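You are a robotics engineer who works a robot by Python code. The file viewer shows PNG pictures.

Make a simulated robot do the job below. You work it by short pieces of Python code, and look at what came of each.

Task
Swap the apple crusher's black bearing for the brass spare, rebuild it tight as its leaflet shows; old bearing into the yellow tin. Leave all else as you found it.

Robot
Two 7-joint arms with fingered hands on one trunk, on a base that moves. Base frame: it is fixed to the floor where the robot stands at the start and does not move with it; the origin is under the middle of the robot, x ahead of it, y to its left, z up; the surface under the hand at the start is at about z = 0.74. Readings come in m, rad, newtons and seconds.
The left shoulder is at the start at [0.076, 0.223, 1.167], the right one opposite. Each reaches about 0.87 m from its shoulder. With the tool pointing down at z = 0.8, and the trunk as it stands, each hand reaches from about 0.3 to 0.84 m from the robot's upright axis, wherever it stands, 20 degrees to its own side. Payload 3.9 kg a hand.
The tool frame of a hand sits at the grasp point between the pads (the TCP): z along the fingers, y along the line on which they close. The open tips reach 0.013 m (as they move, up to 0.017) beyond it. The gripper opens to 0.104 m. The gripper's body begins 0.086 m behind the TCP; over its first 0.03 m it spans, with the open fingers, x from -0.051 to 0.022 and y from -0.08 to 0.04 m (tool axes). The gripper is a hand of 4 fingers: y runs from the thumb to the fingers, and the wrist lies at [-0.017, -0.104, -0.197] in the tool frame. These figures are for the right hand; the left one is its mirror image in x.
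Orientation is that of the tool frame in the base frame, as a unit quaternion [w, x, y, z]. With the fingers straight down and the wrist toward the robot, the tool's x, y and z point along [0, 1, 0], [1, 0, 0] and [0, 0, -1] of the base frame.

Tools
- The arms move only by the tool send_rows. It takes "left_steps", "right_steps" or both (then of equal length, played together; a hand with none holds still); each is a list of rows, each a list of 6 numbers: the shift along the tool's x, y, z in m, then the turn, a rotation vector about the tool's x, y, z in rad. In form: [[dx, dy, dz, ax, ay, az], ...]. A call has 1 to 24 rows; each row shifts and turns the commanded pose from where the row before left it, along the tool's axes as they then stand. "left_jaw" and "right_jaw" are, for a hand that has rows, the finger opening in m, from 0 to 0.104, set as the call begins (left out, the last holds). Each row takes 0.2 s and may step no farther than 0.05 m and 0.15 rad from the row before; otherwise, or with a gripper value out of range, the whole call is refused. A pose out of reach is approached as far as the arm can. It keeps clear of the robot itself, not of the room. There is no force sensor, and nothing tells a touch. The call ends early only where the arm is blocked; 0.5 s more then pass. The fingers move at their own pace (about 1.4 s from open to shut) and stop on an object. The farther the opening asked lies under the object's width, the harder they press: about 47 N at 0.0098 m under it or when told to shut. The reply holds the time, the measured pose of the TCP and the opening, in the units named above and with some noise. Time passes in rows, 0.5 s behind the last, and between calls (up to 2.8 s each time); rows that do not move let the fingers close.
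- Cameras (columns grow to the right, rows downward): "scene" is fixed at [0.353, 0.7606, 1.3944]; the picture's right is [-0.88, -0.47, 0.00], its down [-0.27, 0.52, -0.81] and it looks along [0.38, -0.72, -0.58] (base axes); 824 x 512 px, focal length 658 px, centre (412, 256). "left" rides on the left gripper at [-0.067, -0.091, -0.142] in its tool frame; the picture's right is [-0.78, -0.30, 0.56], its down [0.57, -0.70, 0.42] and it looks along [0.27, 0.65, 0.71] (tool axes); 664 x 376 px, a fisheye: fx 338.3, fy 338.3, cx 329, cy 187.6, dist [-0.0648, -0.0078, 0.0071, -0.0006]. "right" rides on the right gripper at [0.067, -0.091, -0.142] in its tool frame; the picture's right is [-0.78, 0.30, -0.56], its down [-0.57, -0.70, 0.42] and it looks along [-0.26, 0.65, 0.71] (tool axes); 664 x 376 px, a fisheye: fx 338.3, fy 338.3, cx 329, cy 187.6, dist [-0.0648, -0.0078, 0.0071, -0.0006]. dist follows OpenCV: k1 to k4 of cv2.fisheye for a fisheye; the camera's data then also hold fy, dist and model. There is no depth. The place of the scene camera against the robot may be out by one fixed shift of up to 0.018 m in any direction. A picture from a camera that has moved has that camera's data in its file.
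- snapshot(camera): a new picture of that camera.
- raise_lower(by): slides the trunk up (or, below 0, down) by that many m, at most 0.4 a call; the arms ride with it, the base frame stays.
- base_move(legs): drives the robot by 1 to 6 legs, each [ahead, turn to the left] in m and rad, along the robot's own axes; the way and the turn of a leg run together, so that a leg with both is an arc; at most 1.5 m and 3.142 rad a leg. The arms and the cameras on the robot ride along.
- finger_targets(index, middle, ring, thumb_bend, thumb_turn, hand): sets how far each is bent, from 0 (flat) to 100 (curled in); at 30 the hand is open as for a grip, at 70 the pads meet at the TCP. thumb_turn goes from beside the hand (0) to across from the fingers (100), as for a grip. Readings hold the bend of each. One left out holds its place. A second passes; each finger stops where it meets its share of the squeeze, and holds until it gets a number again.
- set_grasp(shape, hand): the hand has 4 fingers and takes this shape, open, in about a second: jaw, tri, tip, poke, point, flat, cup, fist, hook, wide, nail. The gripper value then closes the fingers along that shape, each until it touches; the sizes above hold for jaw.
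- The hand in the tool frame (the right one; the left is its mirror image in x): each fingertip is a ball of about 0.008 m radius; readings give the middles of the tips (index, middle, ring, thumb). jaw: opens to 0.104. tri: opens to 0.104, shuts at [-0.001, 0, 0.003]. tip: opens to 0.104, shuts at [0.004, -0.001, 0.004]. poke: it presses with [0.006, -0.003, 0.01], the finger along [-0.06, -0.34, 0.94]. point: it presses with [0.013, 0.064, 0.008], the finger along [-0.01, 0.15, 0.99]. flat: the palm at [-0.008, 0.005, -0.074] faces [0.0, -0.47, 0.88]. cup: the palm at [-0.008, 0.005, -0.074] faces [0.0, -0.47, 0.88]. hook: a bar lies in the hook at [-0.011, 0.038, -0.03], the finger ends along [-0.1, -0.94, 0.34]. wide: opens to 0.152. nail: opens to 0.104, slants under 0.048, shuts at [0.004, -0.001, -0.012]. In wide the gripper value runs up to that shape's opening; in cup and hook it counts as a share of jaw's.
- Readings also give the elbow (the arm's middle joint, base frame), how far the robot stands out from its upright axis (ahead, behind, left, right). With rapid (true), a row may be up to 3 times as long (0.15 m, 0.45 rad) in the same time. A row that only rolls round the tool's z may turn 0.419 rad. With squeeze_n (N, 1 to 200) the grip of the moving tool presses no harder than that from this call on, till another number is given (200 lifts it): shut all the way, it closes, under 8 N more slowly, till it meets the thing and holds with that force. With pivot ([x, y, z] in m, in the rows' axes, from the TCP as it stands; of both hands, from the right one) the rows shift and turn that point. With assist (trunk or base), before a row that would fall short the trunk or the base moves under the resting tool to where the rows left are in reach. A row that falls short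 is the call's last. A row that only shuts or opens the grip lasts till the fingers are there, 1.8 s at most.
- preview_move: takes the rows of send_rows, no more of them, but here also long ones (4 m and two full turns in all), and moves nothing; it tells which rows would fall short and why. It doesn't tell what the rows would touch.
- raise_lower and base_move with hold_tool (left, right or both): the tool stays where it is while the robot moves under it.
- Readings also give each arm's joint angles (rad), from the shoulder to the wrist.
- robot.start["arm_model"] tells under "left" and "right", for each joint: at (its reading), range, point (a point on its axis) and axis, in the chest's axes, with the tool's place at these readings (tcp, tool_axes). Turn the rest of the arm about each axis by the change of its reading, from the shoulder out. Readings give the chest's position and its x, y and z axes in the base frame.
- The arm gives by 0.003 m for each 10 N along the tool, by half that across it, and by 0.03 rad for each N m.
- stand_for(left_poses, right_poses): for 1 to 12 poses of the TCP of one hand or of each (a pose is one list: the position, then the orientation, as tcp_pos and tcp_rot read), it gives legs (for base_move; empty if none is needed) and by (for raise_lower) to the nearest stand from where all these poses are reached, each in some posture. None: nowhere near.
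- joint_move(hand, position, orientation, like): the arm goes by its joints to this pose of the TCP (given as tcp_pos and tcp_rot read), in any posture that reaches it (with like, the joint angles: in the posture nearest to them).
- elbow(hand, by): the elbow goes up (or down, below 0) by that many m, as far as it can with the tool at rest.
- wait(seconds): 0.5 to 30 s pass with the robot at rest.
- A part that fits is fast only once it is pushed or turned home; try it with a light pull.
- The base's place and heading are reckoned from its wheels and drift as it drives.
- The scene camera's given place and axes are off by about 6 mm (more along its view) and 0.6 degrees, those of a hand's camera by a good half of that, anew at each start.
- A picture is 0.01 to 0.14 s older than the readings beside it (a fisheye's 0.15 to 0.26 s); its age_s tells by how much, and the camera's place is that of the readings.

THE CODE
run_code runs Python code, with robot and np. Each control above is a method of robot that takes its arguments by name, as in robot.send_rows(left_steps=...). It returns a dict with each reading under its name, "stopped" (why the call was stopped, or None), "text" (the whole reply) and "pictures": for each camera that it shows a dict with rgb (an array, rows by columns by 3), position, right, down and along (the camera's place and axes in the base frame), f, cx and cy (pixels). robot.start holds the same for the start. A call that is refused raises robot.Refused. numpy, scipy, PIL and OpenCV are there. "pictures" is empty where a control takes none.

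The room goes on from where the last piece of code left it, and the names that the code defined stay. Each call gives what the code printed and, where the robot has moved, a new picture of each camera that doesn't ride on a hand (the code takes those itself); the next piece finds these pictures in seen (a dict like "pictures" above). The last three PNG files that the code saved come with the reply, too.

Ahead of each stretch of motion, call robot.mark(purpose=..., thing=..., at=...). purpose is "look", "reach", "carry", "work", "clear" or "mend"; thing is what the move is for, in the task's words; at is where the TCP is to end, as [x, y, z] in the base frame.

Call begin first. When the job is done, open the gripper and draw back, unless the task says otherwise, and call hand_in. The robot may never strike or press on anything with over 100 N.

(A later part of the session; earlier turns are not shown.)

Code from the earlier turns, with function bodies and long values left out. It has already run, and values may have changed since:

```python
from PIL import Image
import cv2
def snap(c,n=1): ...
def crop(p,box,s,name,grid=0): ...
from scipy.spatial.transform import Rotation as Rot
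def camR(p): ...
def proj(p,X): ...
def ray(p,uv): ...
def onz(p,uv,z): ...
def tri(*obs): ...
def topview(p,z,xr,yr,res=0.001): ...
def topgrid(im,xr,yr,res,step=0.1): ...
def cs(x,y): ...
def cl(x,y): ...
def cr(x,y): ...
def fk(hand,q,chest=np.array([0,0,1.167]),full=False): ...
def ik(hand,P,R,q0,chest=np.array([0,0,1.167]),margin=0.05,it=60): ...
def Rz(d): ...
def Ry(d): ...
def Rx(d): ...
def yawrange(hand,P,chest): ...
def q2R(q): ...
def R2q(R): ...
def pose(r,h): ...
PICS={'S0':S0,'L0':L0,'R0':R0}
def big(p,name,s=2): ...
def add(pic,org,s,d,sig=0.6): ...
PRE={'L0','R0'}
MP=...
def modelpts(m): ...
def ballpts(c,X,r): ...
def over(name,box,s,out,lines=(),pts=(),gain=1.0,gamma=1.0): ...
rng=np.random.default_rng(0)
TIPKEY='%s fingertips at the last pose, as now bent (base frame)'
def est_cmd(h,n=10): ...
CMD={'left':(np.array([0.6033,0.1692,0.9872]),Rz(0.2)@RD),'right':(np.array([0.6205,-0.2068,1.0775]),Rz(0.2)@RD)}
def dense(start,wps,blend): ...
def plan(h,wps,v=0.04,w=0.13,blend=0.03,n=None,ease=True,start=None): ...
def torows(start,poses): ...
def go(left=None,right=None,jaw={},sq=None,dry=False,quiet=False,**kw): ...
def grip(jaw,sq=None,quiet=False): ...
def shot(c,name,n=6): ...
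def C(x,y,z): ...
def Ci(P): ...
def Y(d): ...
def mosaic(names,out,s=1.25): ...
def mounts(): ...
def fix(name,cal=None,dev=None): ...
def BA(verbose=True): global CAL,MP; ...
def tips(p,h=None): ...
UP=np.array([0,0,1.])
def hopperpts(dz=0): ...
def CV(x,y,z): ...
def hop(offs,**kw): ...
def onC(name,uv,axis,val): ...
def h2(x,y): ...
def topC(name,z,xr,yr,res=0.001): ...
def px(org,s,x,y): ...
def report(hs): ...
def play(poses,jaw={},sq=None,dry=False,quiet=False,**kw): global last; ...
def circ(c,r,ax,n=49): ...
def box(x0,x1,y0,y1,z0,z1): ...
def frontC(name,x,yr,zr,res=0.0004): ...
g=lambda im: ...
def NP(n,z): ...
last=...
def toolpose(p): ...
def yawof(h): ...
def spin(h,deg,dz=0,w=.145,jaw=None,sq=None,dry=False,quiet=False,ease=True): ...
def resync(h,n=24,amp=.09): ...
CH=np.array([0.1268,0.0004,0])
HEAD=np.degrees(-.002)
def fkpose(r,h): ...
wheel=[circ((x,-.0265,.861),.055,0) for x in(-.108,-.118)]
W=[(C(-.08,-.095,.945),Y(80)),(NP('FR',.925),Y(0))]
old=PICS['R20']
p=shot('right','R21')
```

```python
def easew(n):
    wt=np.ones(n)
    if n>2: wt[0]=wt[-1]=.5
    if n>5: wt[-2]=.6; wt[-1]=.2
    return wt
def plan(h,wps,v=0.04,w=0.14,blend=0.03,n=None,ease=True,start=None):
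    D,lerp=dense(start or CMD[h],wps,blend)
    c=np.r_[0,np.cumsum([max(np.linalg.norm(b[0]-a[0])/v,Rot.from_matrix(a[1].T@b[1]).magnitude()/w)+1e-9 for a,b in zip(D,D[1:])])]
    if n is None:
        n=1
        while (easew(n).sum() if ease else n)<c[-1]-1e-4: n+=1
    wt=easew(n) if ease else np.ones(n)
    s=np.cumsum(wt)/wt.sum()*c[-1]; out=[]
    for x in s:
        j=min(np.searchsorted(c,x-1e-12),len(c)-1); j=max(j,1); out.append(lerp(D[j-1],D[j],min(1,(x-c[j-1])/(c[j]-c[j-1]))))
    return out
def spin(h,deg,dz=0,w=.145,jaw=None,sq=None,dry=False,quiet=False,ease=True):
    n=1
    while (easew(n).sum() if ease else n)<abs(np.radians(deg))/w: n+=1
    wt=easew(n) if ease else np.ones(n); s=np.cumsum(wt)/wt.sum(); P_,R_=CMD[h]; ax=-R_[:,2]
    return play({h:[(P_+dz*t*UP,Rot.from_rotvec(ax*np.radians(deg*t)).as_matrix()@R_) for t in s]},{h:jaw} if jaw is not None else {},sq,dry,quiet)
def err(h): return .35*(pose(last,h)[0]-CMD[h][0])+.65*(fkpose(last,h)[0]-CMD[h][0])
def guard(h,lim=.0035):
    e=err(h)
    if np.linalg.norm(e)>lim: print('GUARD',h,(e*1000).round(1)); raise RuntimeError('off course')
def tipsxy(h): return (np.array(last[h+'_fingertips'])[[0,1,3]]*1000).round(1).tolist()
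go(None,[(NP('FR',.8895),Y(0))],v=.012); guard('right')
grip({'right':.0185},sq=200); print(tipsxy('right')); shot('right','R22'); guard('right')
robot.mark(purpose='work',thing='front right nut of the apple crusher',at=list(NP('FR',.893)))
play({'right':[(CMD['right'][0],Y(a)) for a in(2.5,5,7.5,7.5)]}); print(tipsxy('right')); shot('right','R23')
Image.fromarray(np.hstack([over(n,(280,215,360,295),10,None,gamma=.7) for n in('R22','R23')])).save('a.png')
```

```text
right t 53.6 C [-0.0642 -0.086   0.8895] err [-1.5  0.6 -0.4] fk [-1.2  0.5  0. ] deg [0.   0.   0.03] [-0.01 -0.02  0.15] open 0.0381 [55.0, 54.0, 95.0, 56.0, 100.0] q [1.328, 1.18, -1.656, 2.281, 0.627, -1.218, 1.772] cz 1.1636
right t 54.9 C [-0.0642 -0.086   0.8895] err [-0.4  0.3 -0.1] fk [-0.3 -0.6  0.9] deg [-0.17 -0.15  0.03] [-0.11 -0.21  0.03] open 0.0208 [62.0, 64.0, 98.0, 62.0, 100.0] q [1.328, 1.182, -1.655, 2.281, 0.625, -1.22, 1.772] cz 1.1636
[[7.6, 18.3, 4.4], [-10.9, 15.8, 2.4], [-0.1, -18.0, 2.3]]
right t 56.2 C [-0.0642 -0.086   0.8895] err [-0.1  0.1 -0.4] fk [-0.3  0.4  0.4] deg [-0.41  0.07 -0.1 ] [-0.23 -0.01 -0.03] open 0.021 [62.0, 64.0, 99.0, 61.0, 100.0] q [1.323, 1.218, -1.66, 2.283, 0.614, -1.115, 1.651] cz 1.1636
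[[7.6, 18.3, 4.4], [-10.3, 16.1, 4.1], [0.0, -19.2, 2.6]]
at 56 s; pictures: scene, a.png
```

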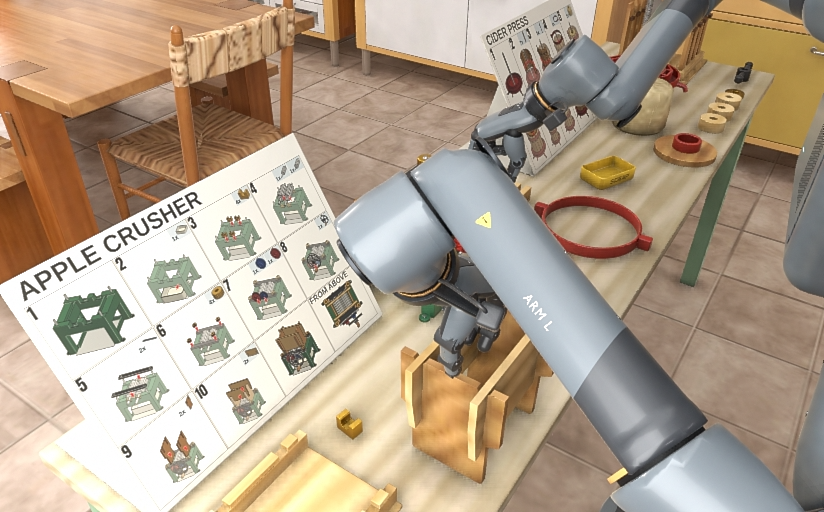

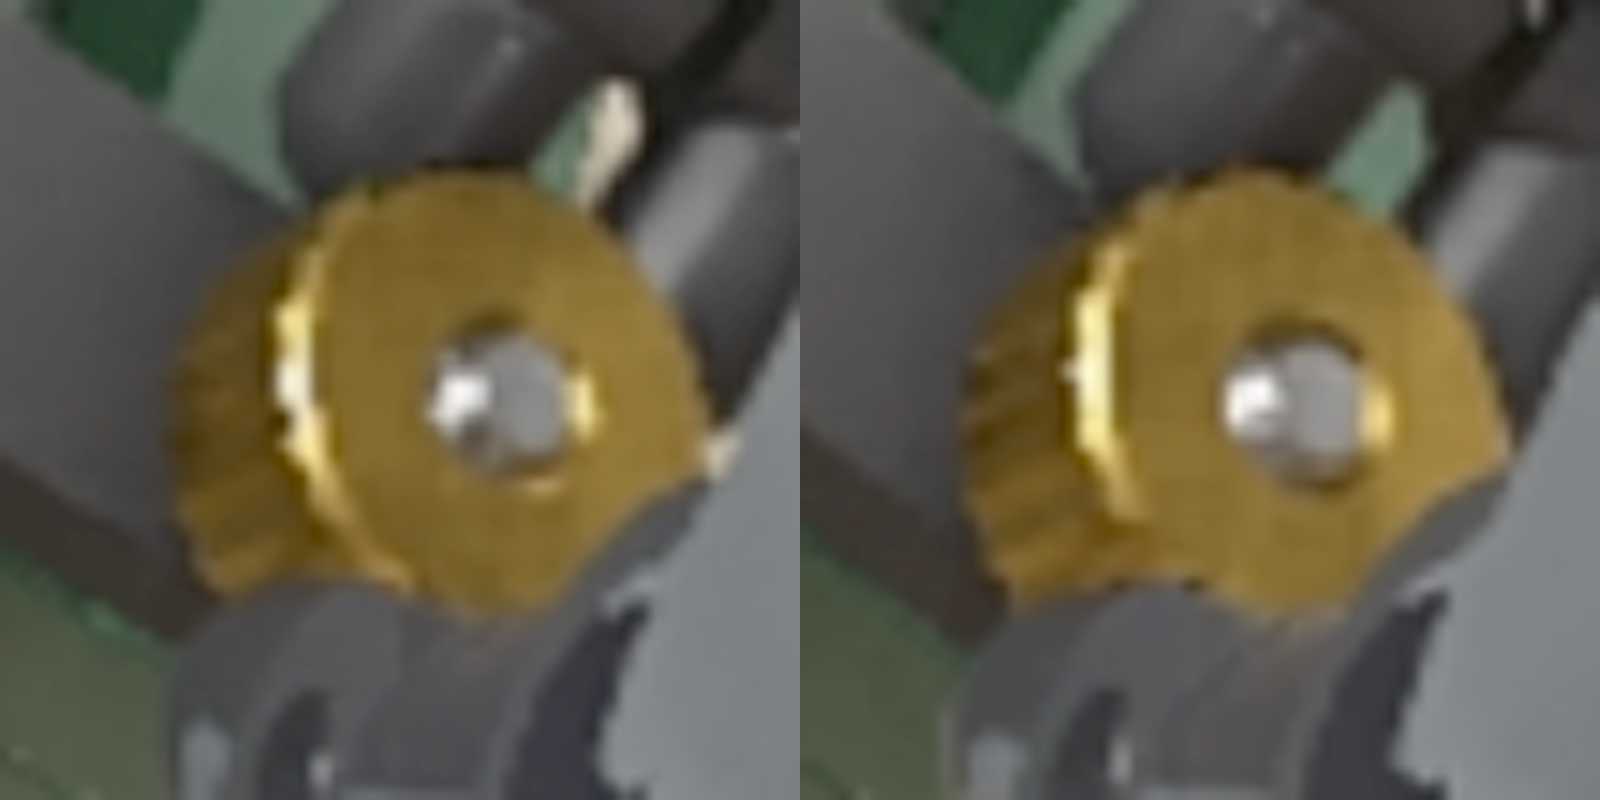

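```python
for a in(45,60,75):
    spin('right',a,dz=a/360*.002,w=.12); print(tipsxy('right')); guard('right')
shot('right','R24')
Image.fromarray(np.hstack([over(n,(280,215,360,295),10,None,gamma=.7) for n in('R23','R24')])).save('a.png')
```

```text
right t 58.5 C [-0.0642 -0.086   0.8898] err [ 7.5 -5.3  1. ] fk [ 5.  -3.9  1.2] deg [-0.21 -0.53 -1.02] [-0.09 -0.71 -0.9 ] open 0.0175 [59.0, 63.0, 96.0, 63.0, 100.0] q [1.492, 1.347, -1.815, 2.201, 1.019, -0.489, 0.677] cz 1.1612
[[9.5, 21.5, 5.0], [-11.2, 16.4, 3.9], [-0.4, -19.3, 2.9]]
GUARD right [ 5.9 -4.4  1.2]
Traceback (most recent call last):
  File "code41", line 3, in <module>
    spin('right',a,dz=a/360*.002,w=.12); print(tipsxy('right')); guard('right')
                                                                 ~~~~~^^^^^^^^^
  File "code40", line 26, in guard
    if np.linalg.norm(e)>lim: print('GUARD',h,(e*1000).round(1)); raise RuntimeError('off course')
                                                                  ^^^^^^^^^^^^^^^^^^^^^^^^^^^^^^^^
RuntimeError: off course
at 59 s; pictures: scene
```

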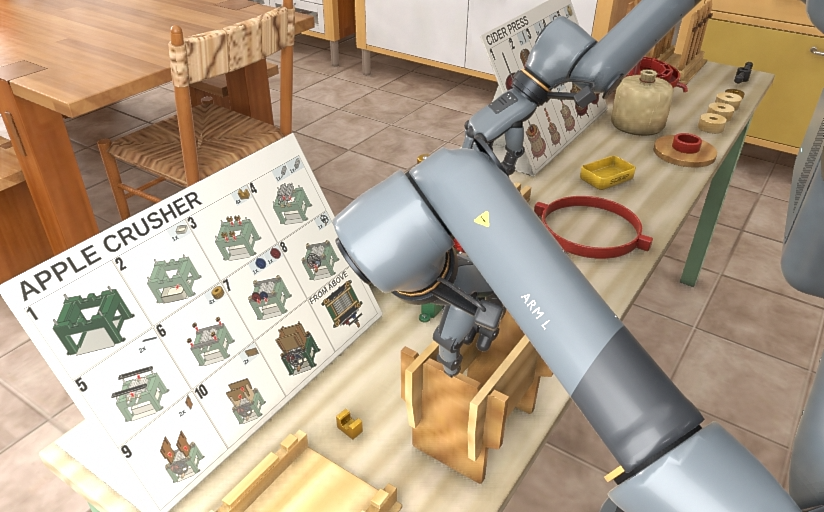

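```python
shot('right','R24'); shot('scene','S24')
p=PICS['R24']; fix('R24'); print([Ci(t) for t in tips(p)], Ci(p['tp'][0]))
over('R24',(230,170,390,330),7,'a.png',[ballpts(fix('R24'),t,.008) for t in tips(p)[[0,1,3]]]+[circ(Ci(NP('FR',z)),.0135,2) for z in(.876,.890)]+box(-.076,-.052,-.0995,.0995,.868,.876),gamma=.6)
over('R24',(230,170,390,330),7,'b.png',gamma=.6)
over('S24',(450,120,530,200),12,'c.png',gamma=.6);
```

```text
[array([-0.0518, -0.0672,  0.8857]), array([-0.0388, -0.0841,  0.887 ]), array([-0.0394, -0.1142,  0.9459]), array([-0.0695, -0.1053,  0.8877])] [-0.0578 -0.09    0.8907]
at 59 s; pictures: a.png, b.png, c.png
```

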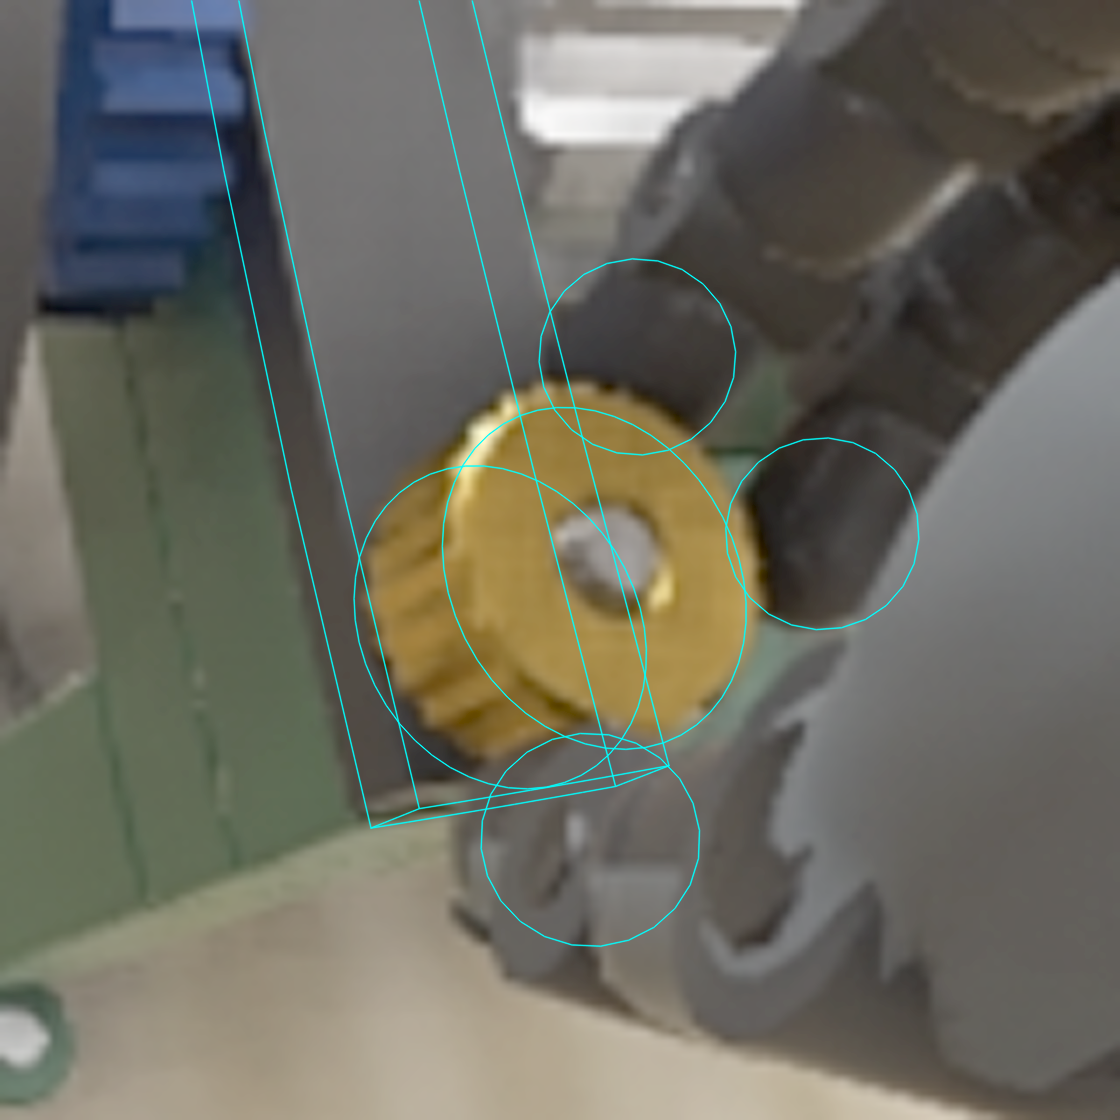

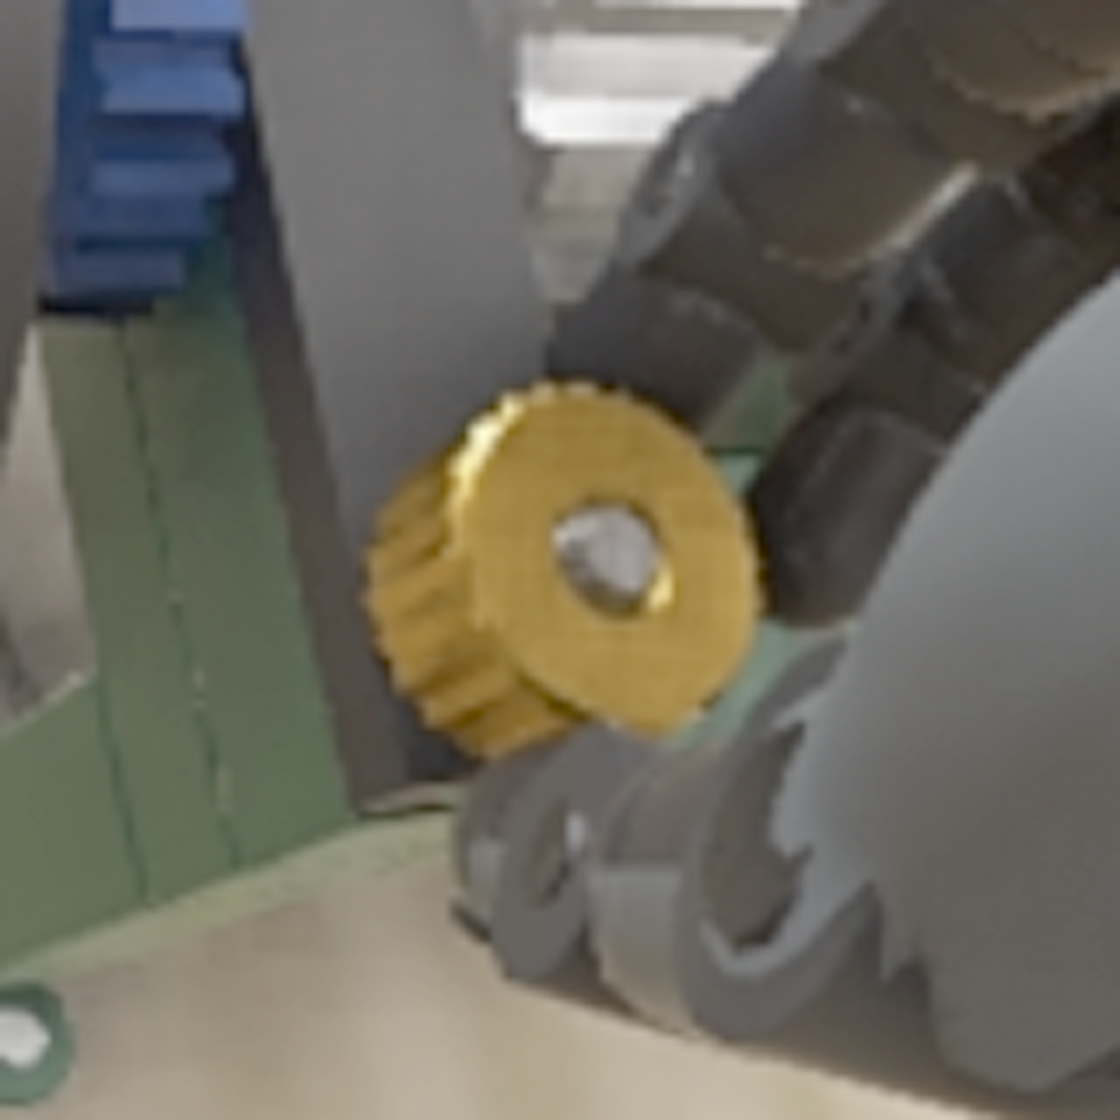

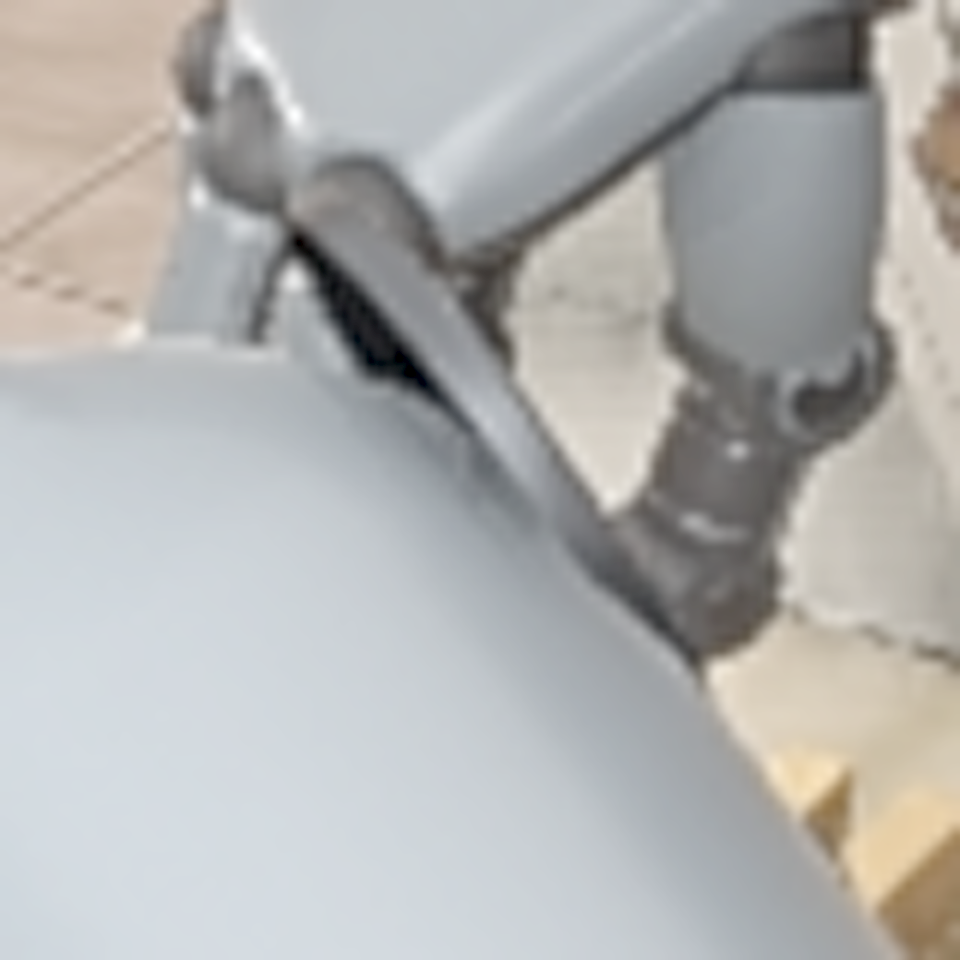

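```python
robot.mark(purpose='mend',thing='front right nut of the apple crusher',at=list(NP('FR',.895)))
e=err('right'); P0=CMD['right'][0]+[e[0]*.8,e[1]*.8,0]; R_=CMD['right'][1]
play({'right':[(P0,R_),(P0,R_),(P0+.003*UP,R_),(P0+.006*UP,R_),(NP('FR',.8955),R_),(NP('FR',.8955),R_)]},jaw={'right':.036}); guard('right')
grip({'right':.0195}); print(tipsxy('right')); guard('right'); shot('right','R25')
robot.mark(purpose='work',thing='front right nut of the apple crusher',at=list(NP('FR',.897)))
spin('right',30,dz=.0003,w=.1); print(tipsxy('right')); guard('right')
spin('right',50,dz=.0004,w=.12); print(tipsxy('right')); guard('right')
shot('right','R26')
Image.fromarray(np.hstack([over(n,(280,215,360,295),10,None,gamma=.7) for n in('R25','R26')])).save('a.png')
```

```text
right t 60.0 C [-0.0642 -0.086   0.8955] err [-1.9 -0.7 -0. ] fk [-1.5  1.3  0.8] deg [ 0.11 -0.04 -0.04] [ 0.1  -0.12  0.01] open 0.0372 [56.0, 56.0, 95.0, 55.0, 100.0] q [1.508, 1.351, -1.813, 2.22, 1.056, -0.496, 0.654] cz 1.1618
right t 61.5 C [-0.0642 -0.086   0.8955] err [-1.7 -0.6 -0. ] fk [-0.6  1.1  1. ] deg [ 0.11 -0.04 -0.04] [ 0.18 -0.18 -0.05] open 0.0197 [64.0, 65.0, 98.0, 61.0, 100.0] q [1.508, 1.351, -1.813, 2.218, 1.056, -0.494, 0.654] cz 1.1618
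[[8.3, 16.7, 2.6], [-11.2, 15.4, 2.9], [0.0, -17.6, 2.8]]
right t 63.4 C [-0.0642 -0.086   0.8958] err [-0.3  0.8 -0.3] fk [-0.5  1.1  0.5] deg [-0.11  0.01 -0.04] [-0.04 -0.03  0.12] open 0.0193 [63.0, 65.0, 100.0, 62.0, 100.0] q [1.538, 1.272, -1.688, 2.016, 2.004, -0.602, -0.565] cz 1.1612
[[7.8, 17.4, 3.8], [-10.7, 14.4, 4.3], [0.1, -19.0, 2.8]]
right t 65.7 C [-0.0642 -0.086   0.8962] err [-0.6  0.3  0.6] fk [-0.4  0.4  0.1] deg [-0.04 -0.25  0.11] [ 0.04 -0.31  0.17] open 0.0196 [63.0, 64.0, 99.0, 61.0, 100.0] q [1.429, 1.002, -1.457, 1.595, 2.314, -1.269, -1.522] cz 1.1612
[[7.8, 17.4, 3.8], [-11.1, 15.8, 3.4], [0.1, -19.5, 2.9]]
at 66 s; pictures: scene, a.png
```

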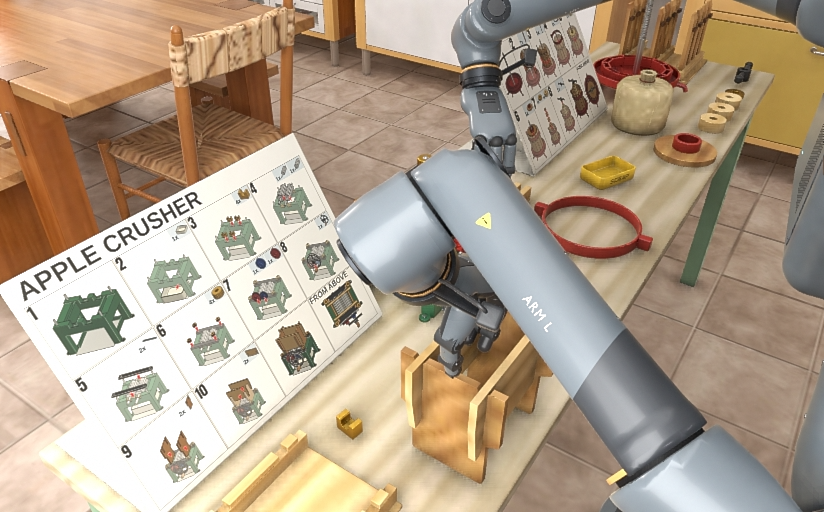

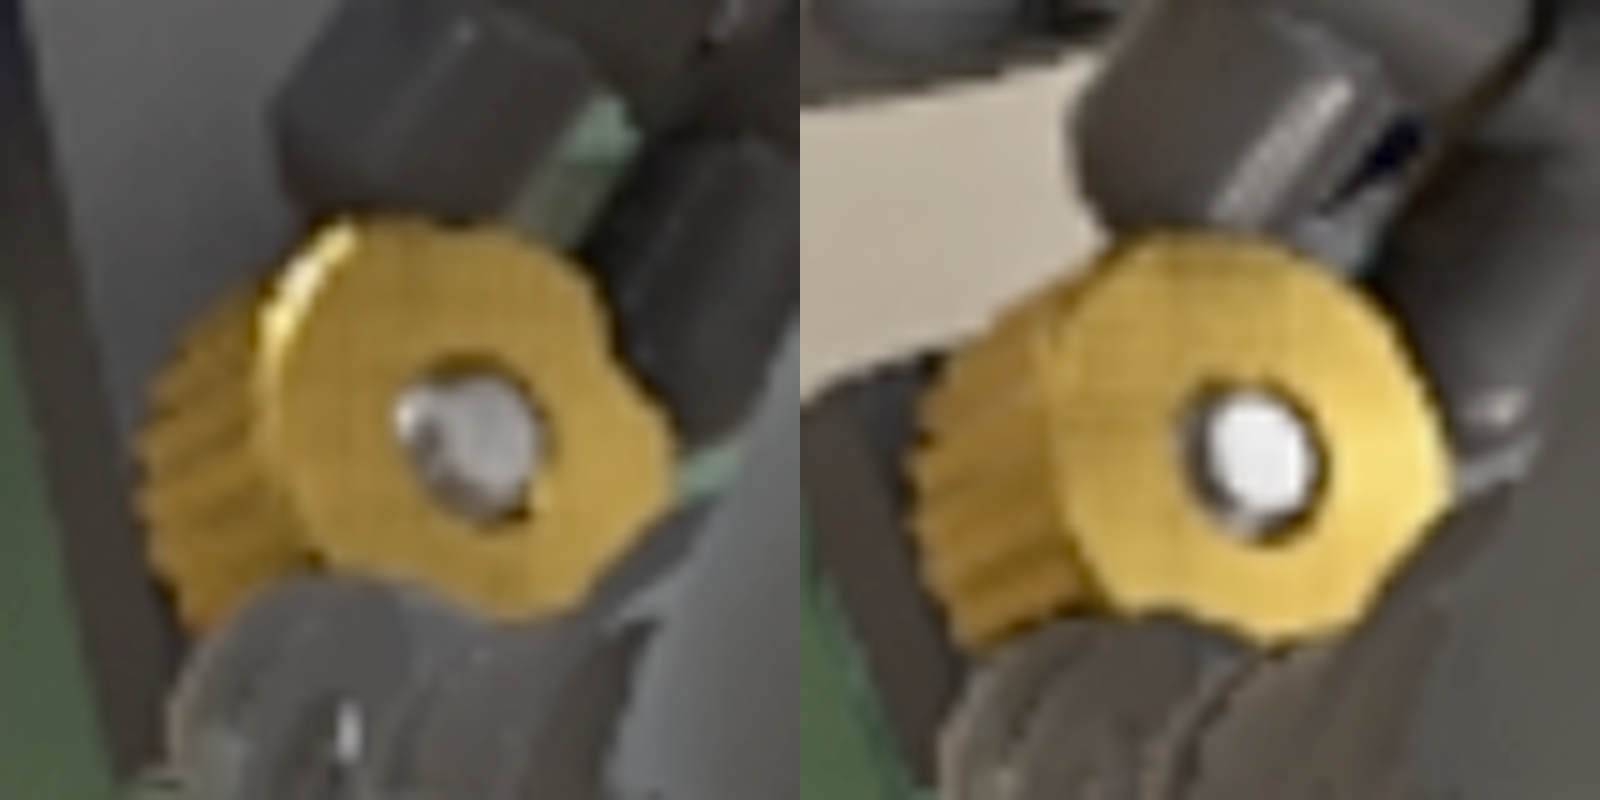

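```python
spin('right',205-yawof('right'),dz=.0006,w=.13); guard('right')
grip({'right':.036}); guard('right',.003); shot('right','R27')
spin('right',-105,w=.2); guard('right',.003)
spin('right',-125,w=.2); guard('right',.003); shot('right','R28')
def nutov(n,nut,zs,box_=(275,205,365,295),s=9): return over(n,box_,s,None,[circ(Ci(NP(nut,z)),.0135,2) for z in zs],pts=[NP(nut,MP['sz'])],gamma=.7)
Image.fromarray(np.hstack([nutov(n,'FR',(.891,)) for n in('R27','R28')])).save('a.png')
```

```text
right t 68.4 C [-0.0642 -0.086   0.8968] err [-0.9 -0.5  0.4] fk [-0.1 -0.1  0.9] deg [ 0.07  0.09 -0.09] [0.1  0.09 0.07] open 0.0181 [63.0, 64.0, 97.0, 62.0, 100.0] q [1.484, 0.67, -1.461, 1.403, 2.044, -1.883, -2.44] cz 1.1609
right t 69.8 C [-0.0642 -0.086   0.8968] err [-0.5 -0.4  0.6] fk [ 0.1 -1.5  0.5] deg [ 0.07  0.09 -0.16] [-0.02  0.1  -0.04] open 0.0342 [56.0, 56.0, 95.0, 57.0, 100.0] q [1.484, 0.672, -1.463, 1.403, 2.044, -1.883, -2.44] cz 1.1608
right t 72.3 C [-0.0642 -0.086   0.8968] err [-0.9 -0.4  0.9] fk [-1.1 -0.  -0.5] deg [ 0.22  0.12 -0.09] [0.26 0.21 0.01] open 0.0343 [56.0, 56.0, 95.0, 57.0, 100.0] q [1.464, 1.199, -1.552, 1.857, 2.229, -0.848, -1.0] cz 1.1586
right t 75.4 C [-0.0642 -0.086   0.8968] err [-0.6 -0.4  0.6] fk [0.4 0.5 0.2] deg [ 0.16 -0.04 -0.14] [ 0.1  -0.14 -0.09] open 0.0343 [56.0, 56.0, 95.0, 57.0, 100.0] q [1.461, 1.04, -1.689, 2.232, 0.838, -1.508, 2.175] cz 1.1589
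at 75 s; pictures: scene, a.png
```

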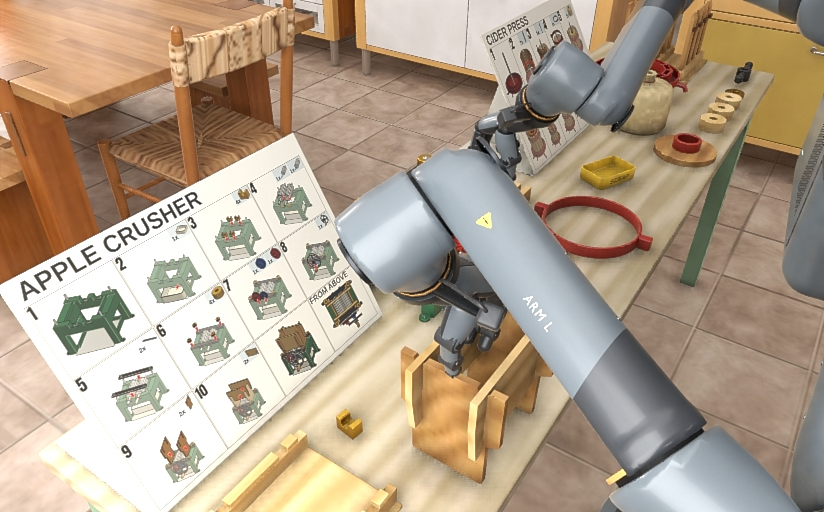

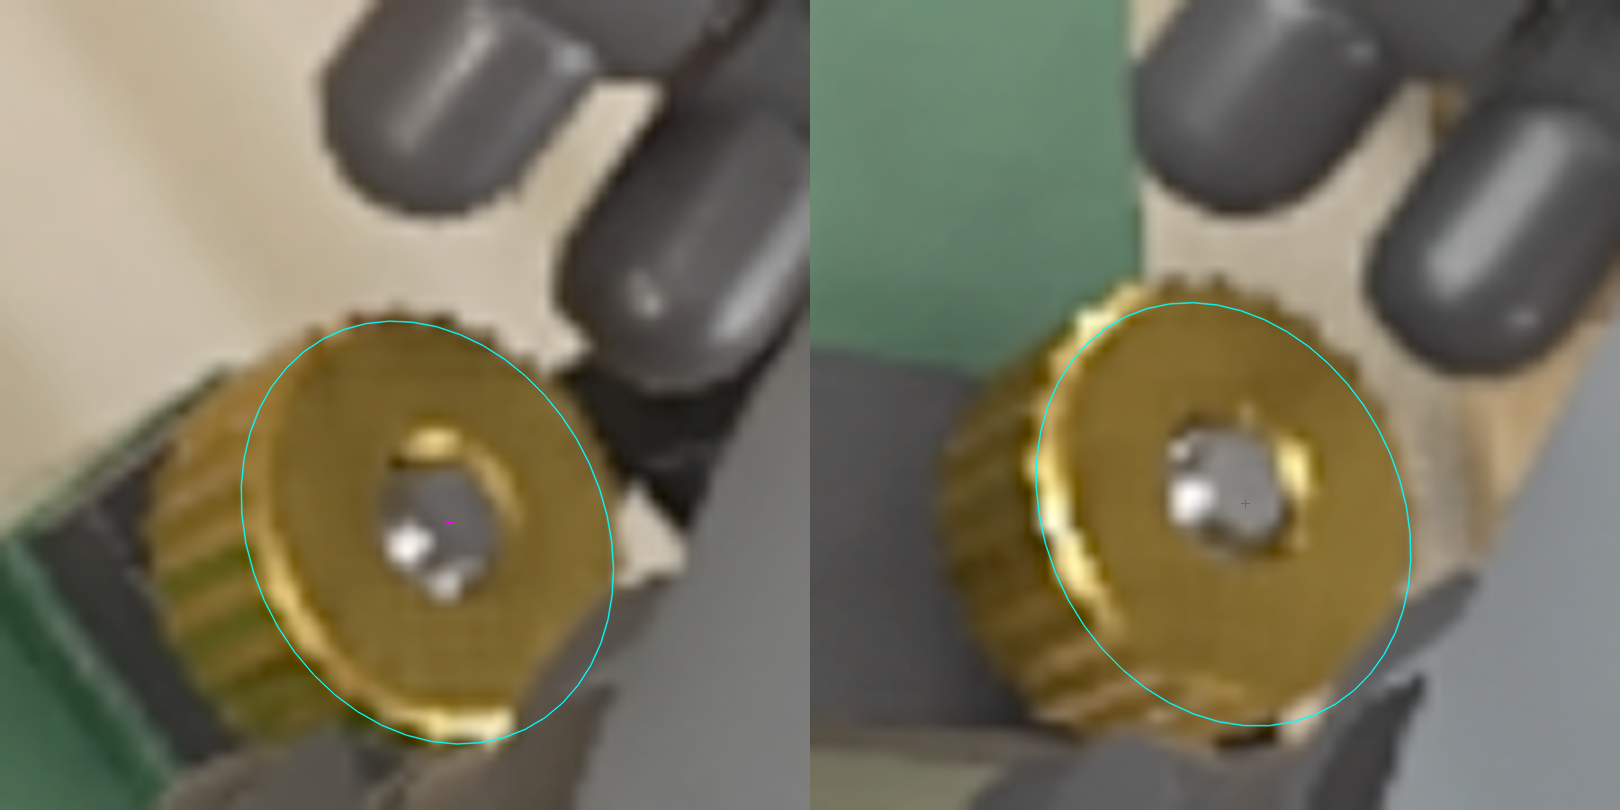

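```python
grip({'right':.0195},quiet=True); guard('right'); shot('right','R29')
spin('right',110,dz=.0007,w=.145,ease=True); guard('right')
spin('right',120,dz=.0035,w=.145); print(tipsxy('right')); shot('right','R30')
Image.fromarray(np.hstack([nutov(n,'FR',(.891,)) for n in('R29','R30')])).save('a.png')
```

```text
right t 80.0 C [-0.0642 -0.086   0.8975] err [-0.3  0.2  0.7] fk [ 1.2 -0.   2.4] deg [ 0.23 -0.02  0.23] [ 0.3  -0.1   0.14] open 0.019 [62.0, 64.0, 99.0, 63.0, 100.0] q [1.567, 1.257, -1.712, 1.981, 2.098, -0.616, -0.677] cz 1.1646
right t 83.9 C [-0.0642 -0.086   0.901 ] err [-0.1  0.1  1.4] fk [-0.1 -0.2  0.5] deg [ 0.16  0.03 -0.09] [ 0.2  -0.02 -0.16] open 0.0201 [63.0, 64.0, 98.0, 62.0, 100.0] q [1.513, 0.675, -1.496, 1.405, 2.073, -1.862, -2.447] cz 1.1626
[[8.3, 17.8, 4.6], [-11.4, 15.9, 3.9], [-0.8, -18.3, 3.3]]
at 84 s; pictures: scene, a.png
```

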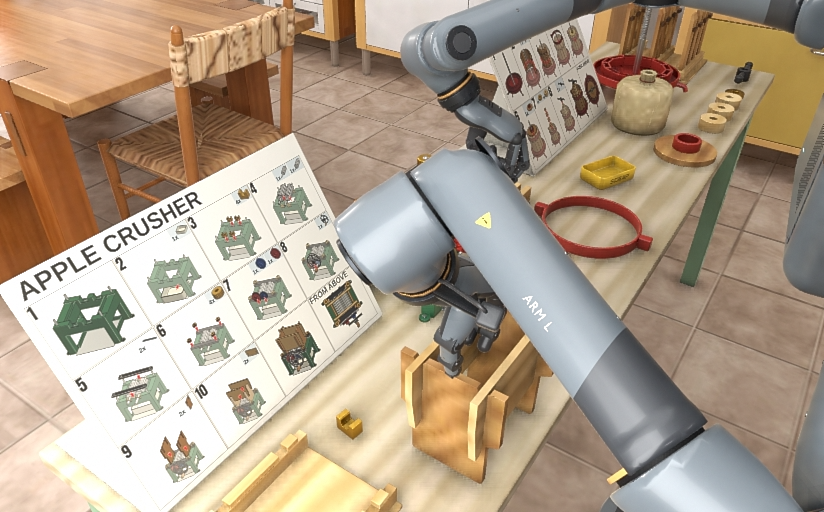

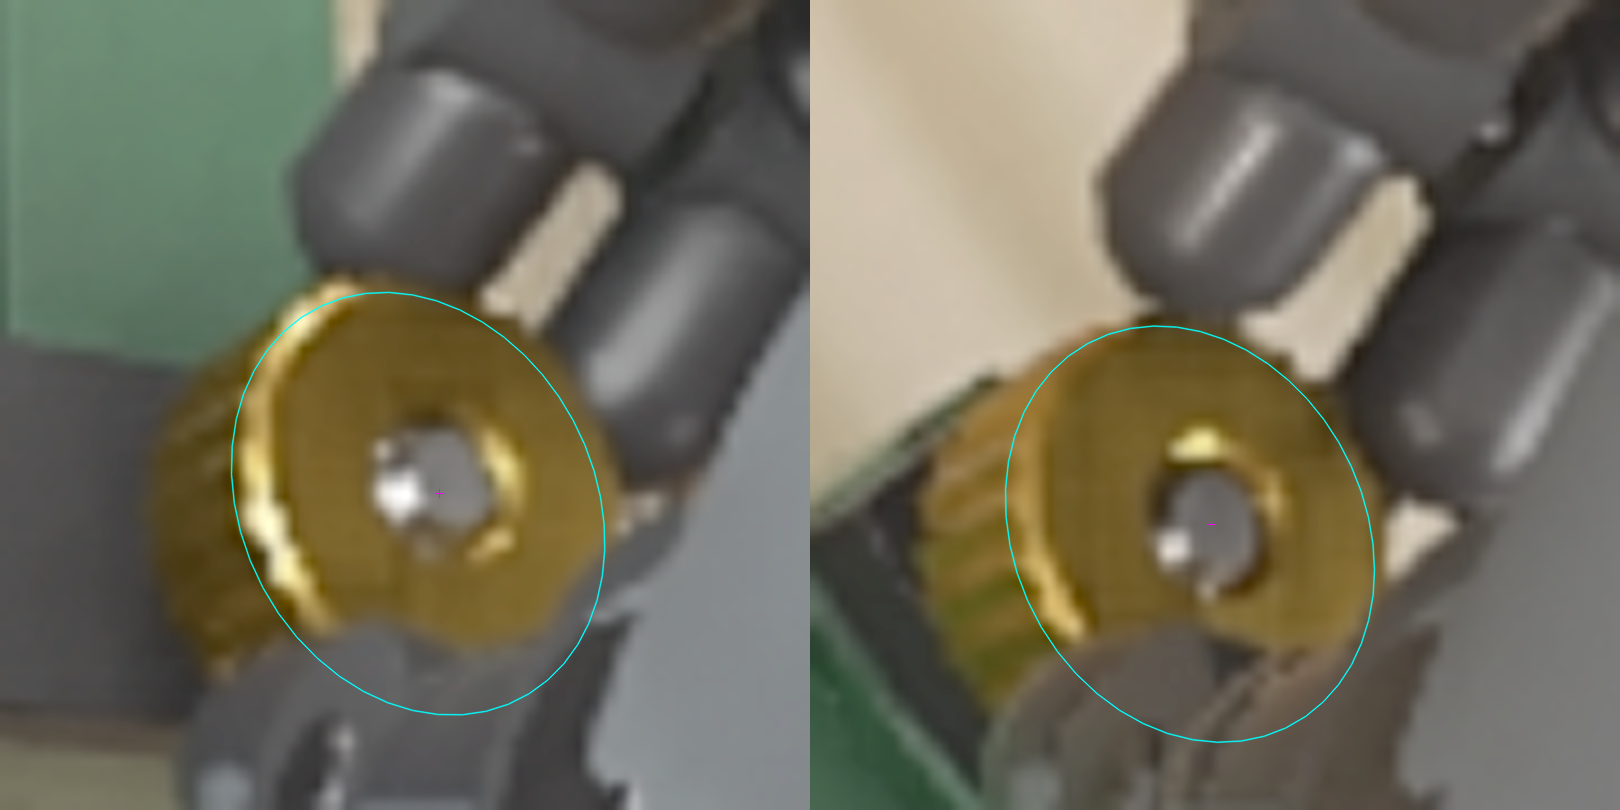

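```python
def nutrect(n,nut,z=.8927,half=.02,res=.0001):
    c=Ci(NP(nut,z)); im=topC(n,z,(c[0]-half,c[0]+half),(c[1]-half,c[1]+half),res)[:400,:400]
    im=np.ascontiguousarray((255*(im/255.)**.7).astype(np.uint8)); cv2.putText(im,n,(5,20),0,.6,(255,0,255),1); return im
ns=['R12','R13','R14','R15','R17','R21','R22','R24','R26','R27','R28','R30']
ims=[nutrect(n,'FR') for n in ns]
Image.fromarray(np.vstack([np.hstack(ims[i:i+4]) for i in(0,4,8)])).save('a.png')
for n in ns:
    d=Ci(fix(n)['position'])-Ci(NP('FR',.8927)); print(n,(d[:2]/d[2]).round(2),end='; ')
```

```text
R12 [-0.25  0.76]; R13 [-0.25  0.77]; R14 [-0.5   0.63]; R15 [-0.47 -0.6 ]; R17 [ 0.65 -0.28]; R21 [-0.52  0.4 ]; R22 [-0.65  0.49]; R24 [-0.75 -0.23]; R26 [ 0.07 -0.77]; R27 [ 0.75 -0.18]; R28 [-0.36  0.68]; R30 [ 0.73 -0.17];
at 84 s; pictures: a.png
```

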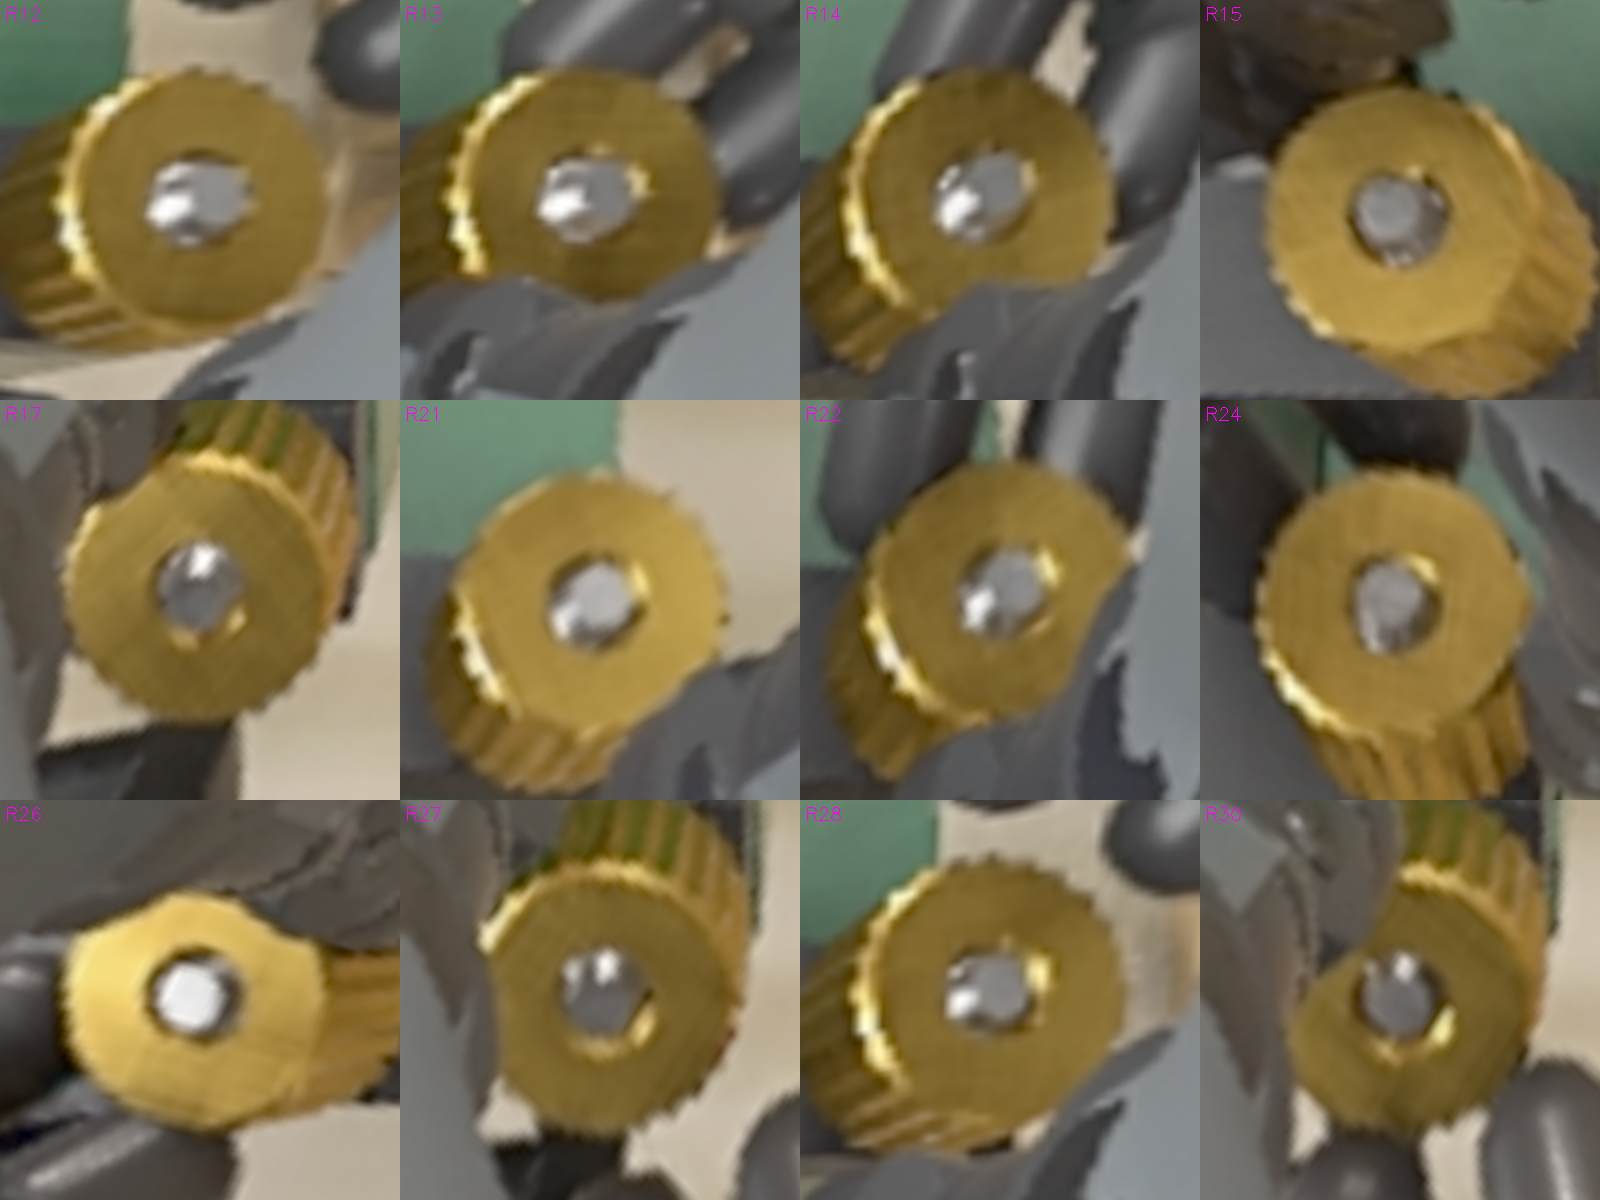

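```python
def turn(h,deg,dz=0,jaw=None,w=.22,wait=2,sq=None,dry=False,quiet=True,tail=0):
    # one stroke: the fingers move in the first rows, the height changes in the slow rows at both ends
    a=abs(np.radians(deg)); head=[.06,.13]; end=[.13,.08,.03]
    m=int(np.ceil((a-sum(head)-sum(end))/w))
    if m<1: st=np.array(head+end)*a/(sum(head)+sum(end)); zw=np.ones(5)
    else: st=np.r_[head,np.full(m,(a-sum(head)-sum(end))/m),end]; zw=(st<.149).astype(float)
    s=np.r_[np.zeros(wait),np.cumsum(st),np.full(tail,a)]*np.sign(deg); z=np.r_[np.zeros(wait),np.cumsum(zw)/zw.sum(),np.ones(tail)]*dz
    P_,R_=CMD[h]; ax=-R_[:,2]
    return play({h:[(P_+zz*ax,Rot.from_rotvec(ax*t).as_matrix()@R_) for t,zz in zip(s,z)]},{h:jaw} if jaw is not None else {},sq,dry,quiet)
def brief(h): print(h,'t',last['time_s'],'yaw %.0f z %.4f'%(yawof(h),CMD[h][0][2]),'err',(err(h)*1000).round(1),'dyaw %.2f'%np.degrees(Rot.from_matrix(fkpose(last,h)[1]@CMD[h][1].T).as_rotvec()[2]),'open',last[h+'_opening'],tipsxy(h))
ims=[]
turn('right',-230,dz=.895-CMD['right'][0][2],jaw=.037,w=.24); brief('right'); guard('right'); shot('right','R31'); ims.append(nutrect('R31','FR'))
turn('right',230,dz=.0018,jaw=.0185); brief('right'); guard('right'); shot('right','R32'); ims.append(nutrect('R32','FR'))
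turn('right',-230,dz=-.0004,jaw=.037,w=.24); brief('right'); guard('right'); shot('right','R33'); ims.append(nutrect('R33','FR'))
turn('right',230,dz=.0022,jaw=.0185); brief('right'); guard('right'); shot('right','R34'); ims.append(nutrect('R34','FR'))
Image.fromarray(np.hstack(ims)).save('a.png')
```

```text
right t 89.8 yaw -25 z 0.8950 err [ 0.2 -0.1  0.2] dyaw -0.12 open 0.036 [[9.3, 26.3, 3.3], [-11.4, 26.2, 3.6], [0.4, -26.7, 2.6]]
right t 95.8 yaw -155 z 0.8968 err [ 0.8 -0.2  0.3] dyaw -0.04 open 0.0195 [[8.2, 17.5, 4.1], [-11.4, 15.6, 3.2], [0.3, -17.6, 3.3]]
right t 101.7 yaw -25 z 0.8964 err [ 0.3 -0.3  1.2] dyaw 0.06 open 0.0365 [[9.0, 26.1, 3.5], [-10.9, 26.3, 2.7], [0.2, -26.8, 2.5]]
right t 107.6 yaw -155 z 0.8986 err [-0.1  0.9  0.4] dyaw 0.17 open 0.0204 [[7.9, 17.8, 4.6], [-11.1, 15.8, 3.4], [-0.4, -19.4, 3.2]]
at 108 s; pictures: scene, a.png
```

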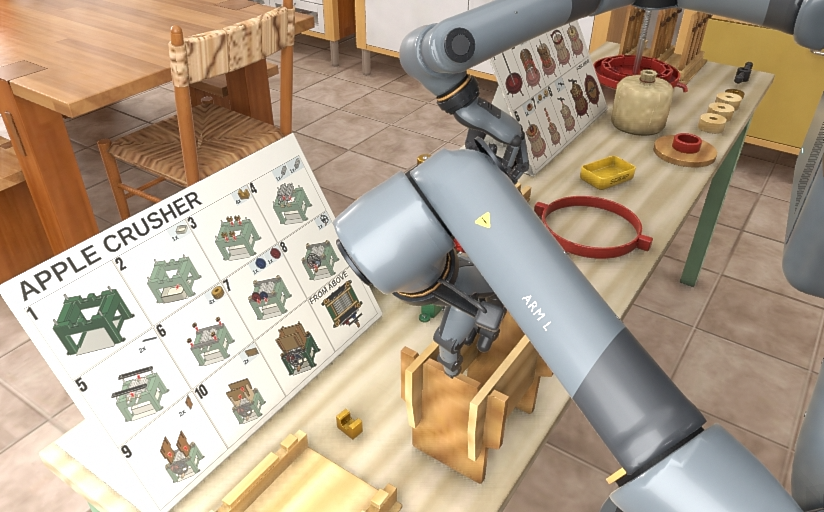

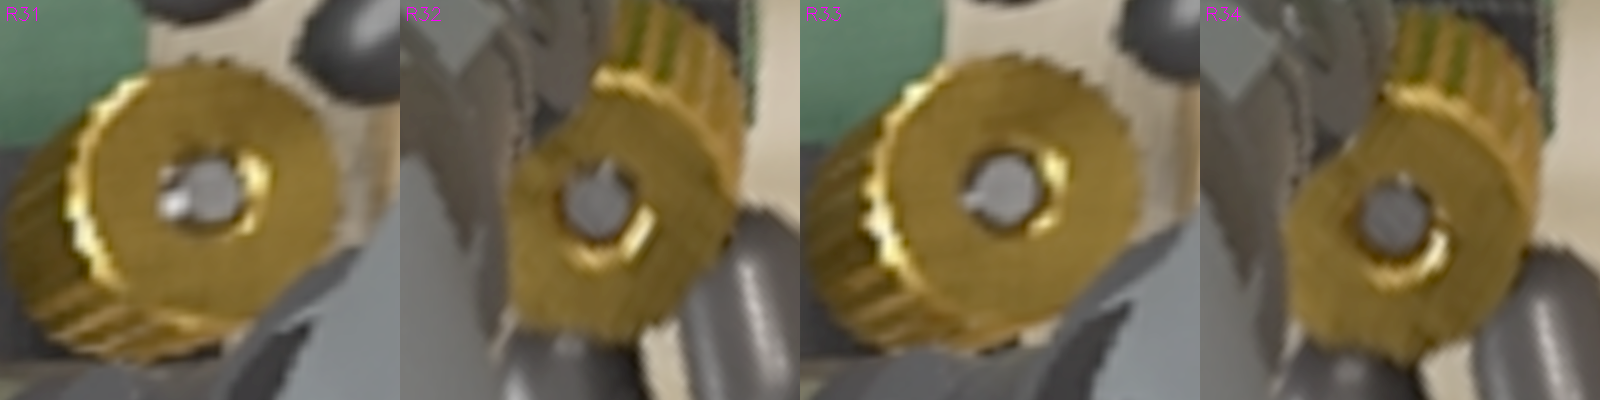

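```python
ims=[]
turn('right',-240,dz=.895-CMD['right'][0][2],jaw=.037,w=.28); brief('right'); guard('right'); shot('right','R35'); ims.append(nutrect('R35','FR'))
turn('right',250,dz=.001,jaw=.0185,w=.26); brief('right'); guard('right'); shot('right','R36'); ims.append(nutrect('R36','FR'))
P_,R_=CMD['right']; play({'right':[(P_+.002*UP,R_),(P_+.004*UP,R_),(P_+.004*UP,R_)]},quiet=True); brief('right'); shot('right','R37'); ims.append(nutrect('R37','FR'))
Image.fromarray(np.hstack(ims)).save('a.png')
```

```text
right t 113.4 yaw -35 z 0.8950 err [-0.4 -0.5  0.9] dyaw -0.06 open 0.037 [[9.5, 25.3, 4.0], [-10.5, 26.0, 4.0], [-0.1, -27.5, 3.4]]
right t 119.4 yaw -145 z 0.8960 err [0.3 1.4 0.7] dyaw 0.26 open 0.0197 [[7.6, 17.8, 4.0], [-11.1, 16.7, 2.4], [-0.3, -18.7, 3.0]]
right t 120.5 yaw -145 z 0.9000 err [ 0.2  0.2 -1.2] dyaw 0.16 open 0.0176 [[7.6, 17.8, 4.0], [-11.8, 14.2, 2.4], [-1.1, -18.9, 2.9]]
at 120 s; pictures: scene, a.png
```

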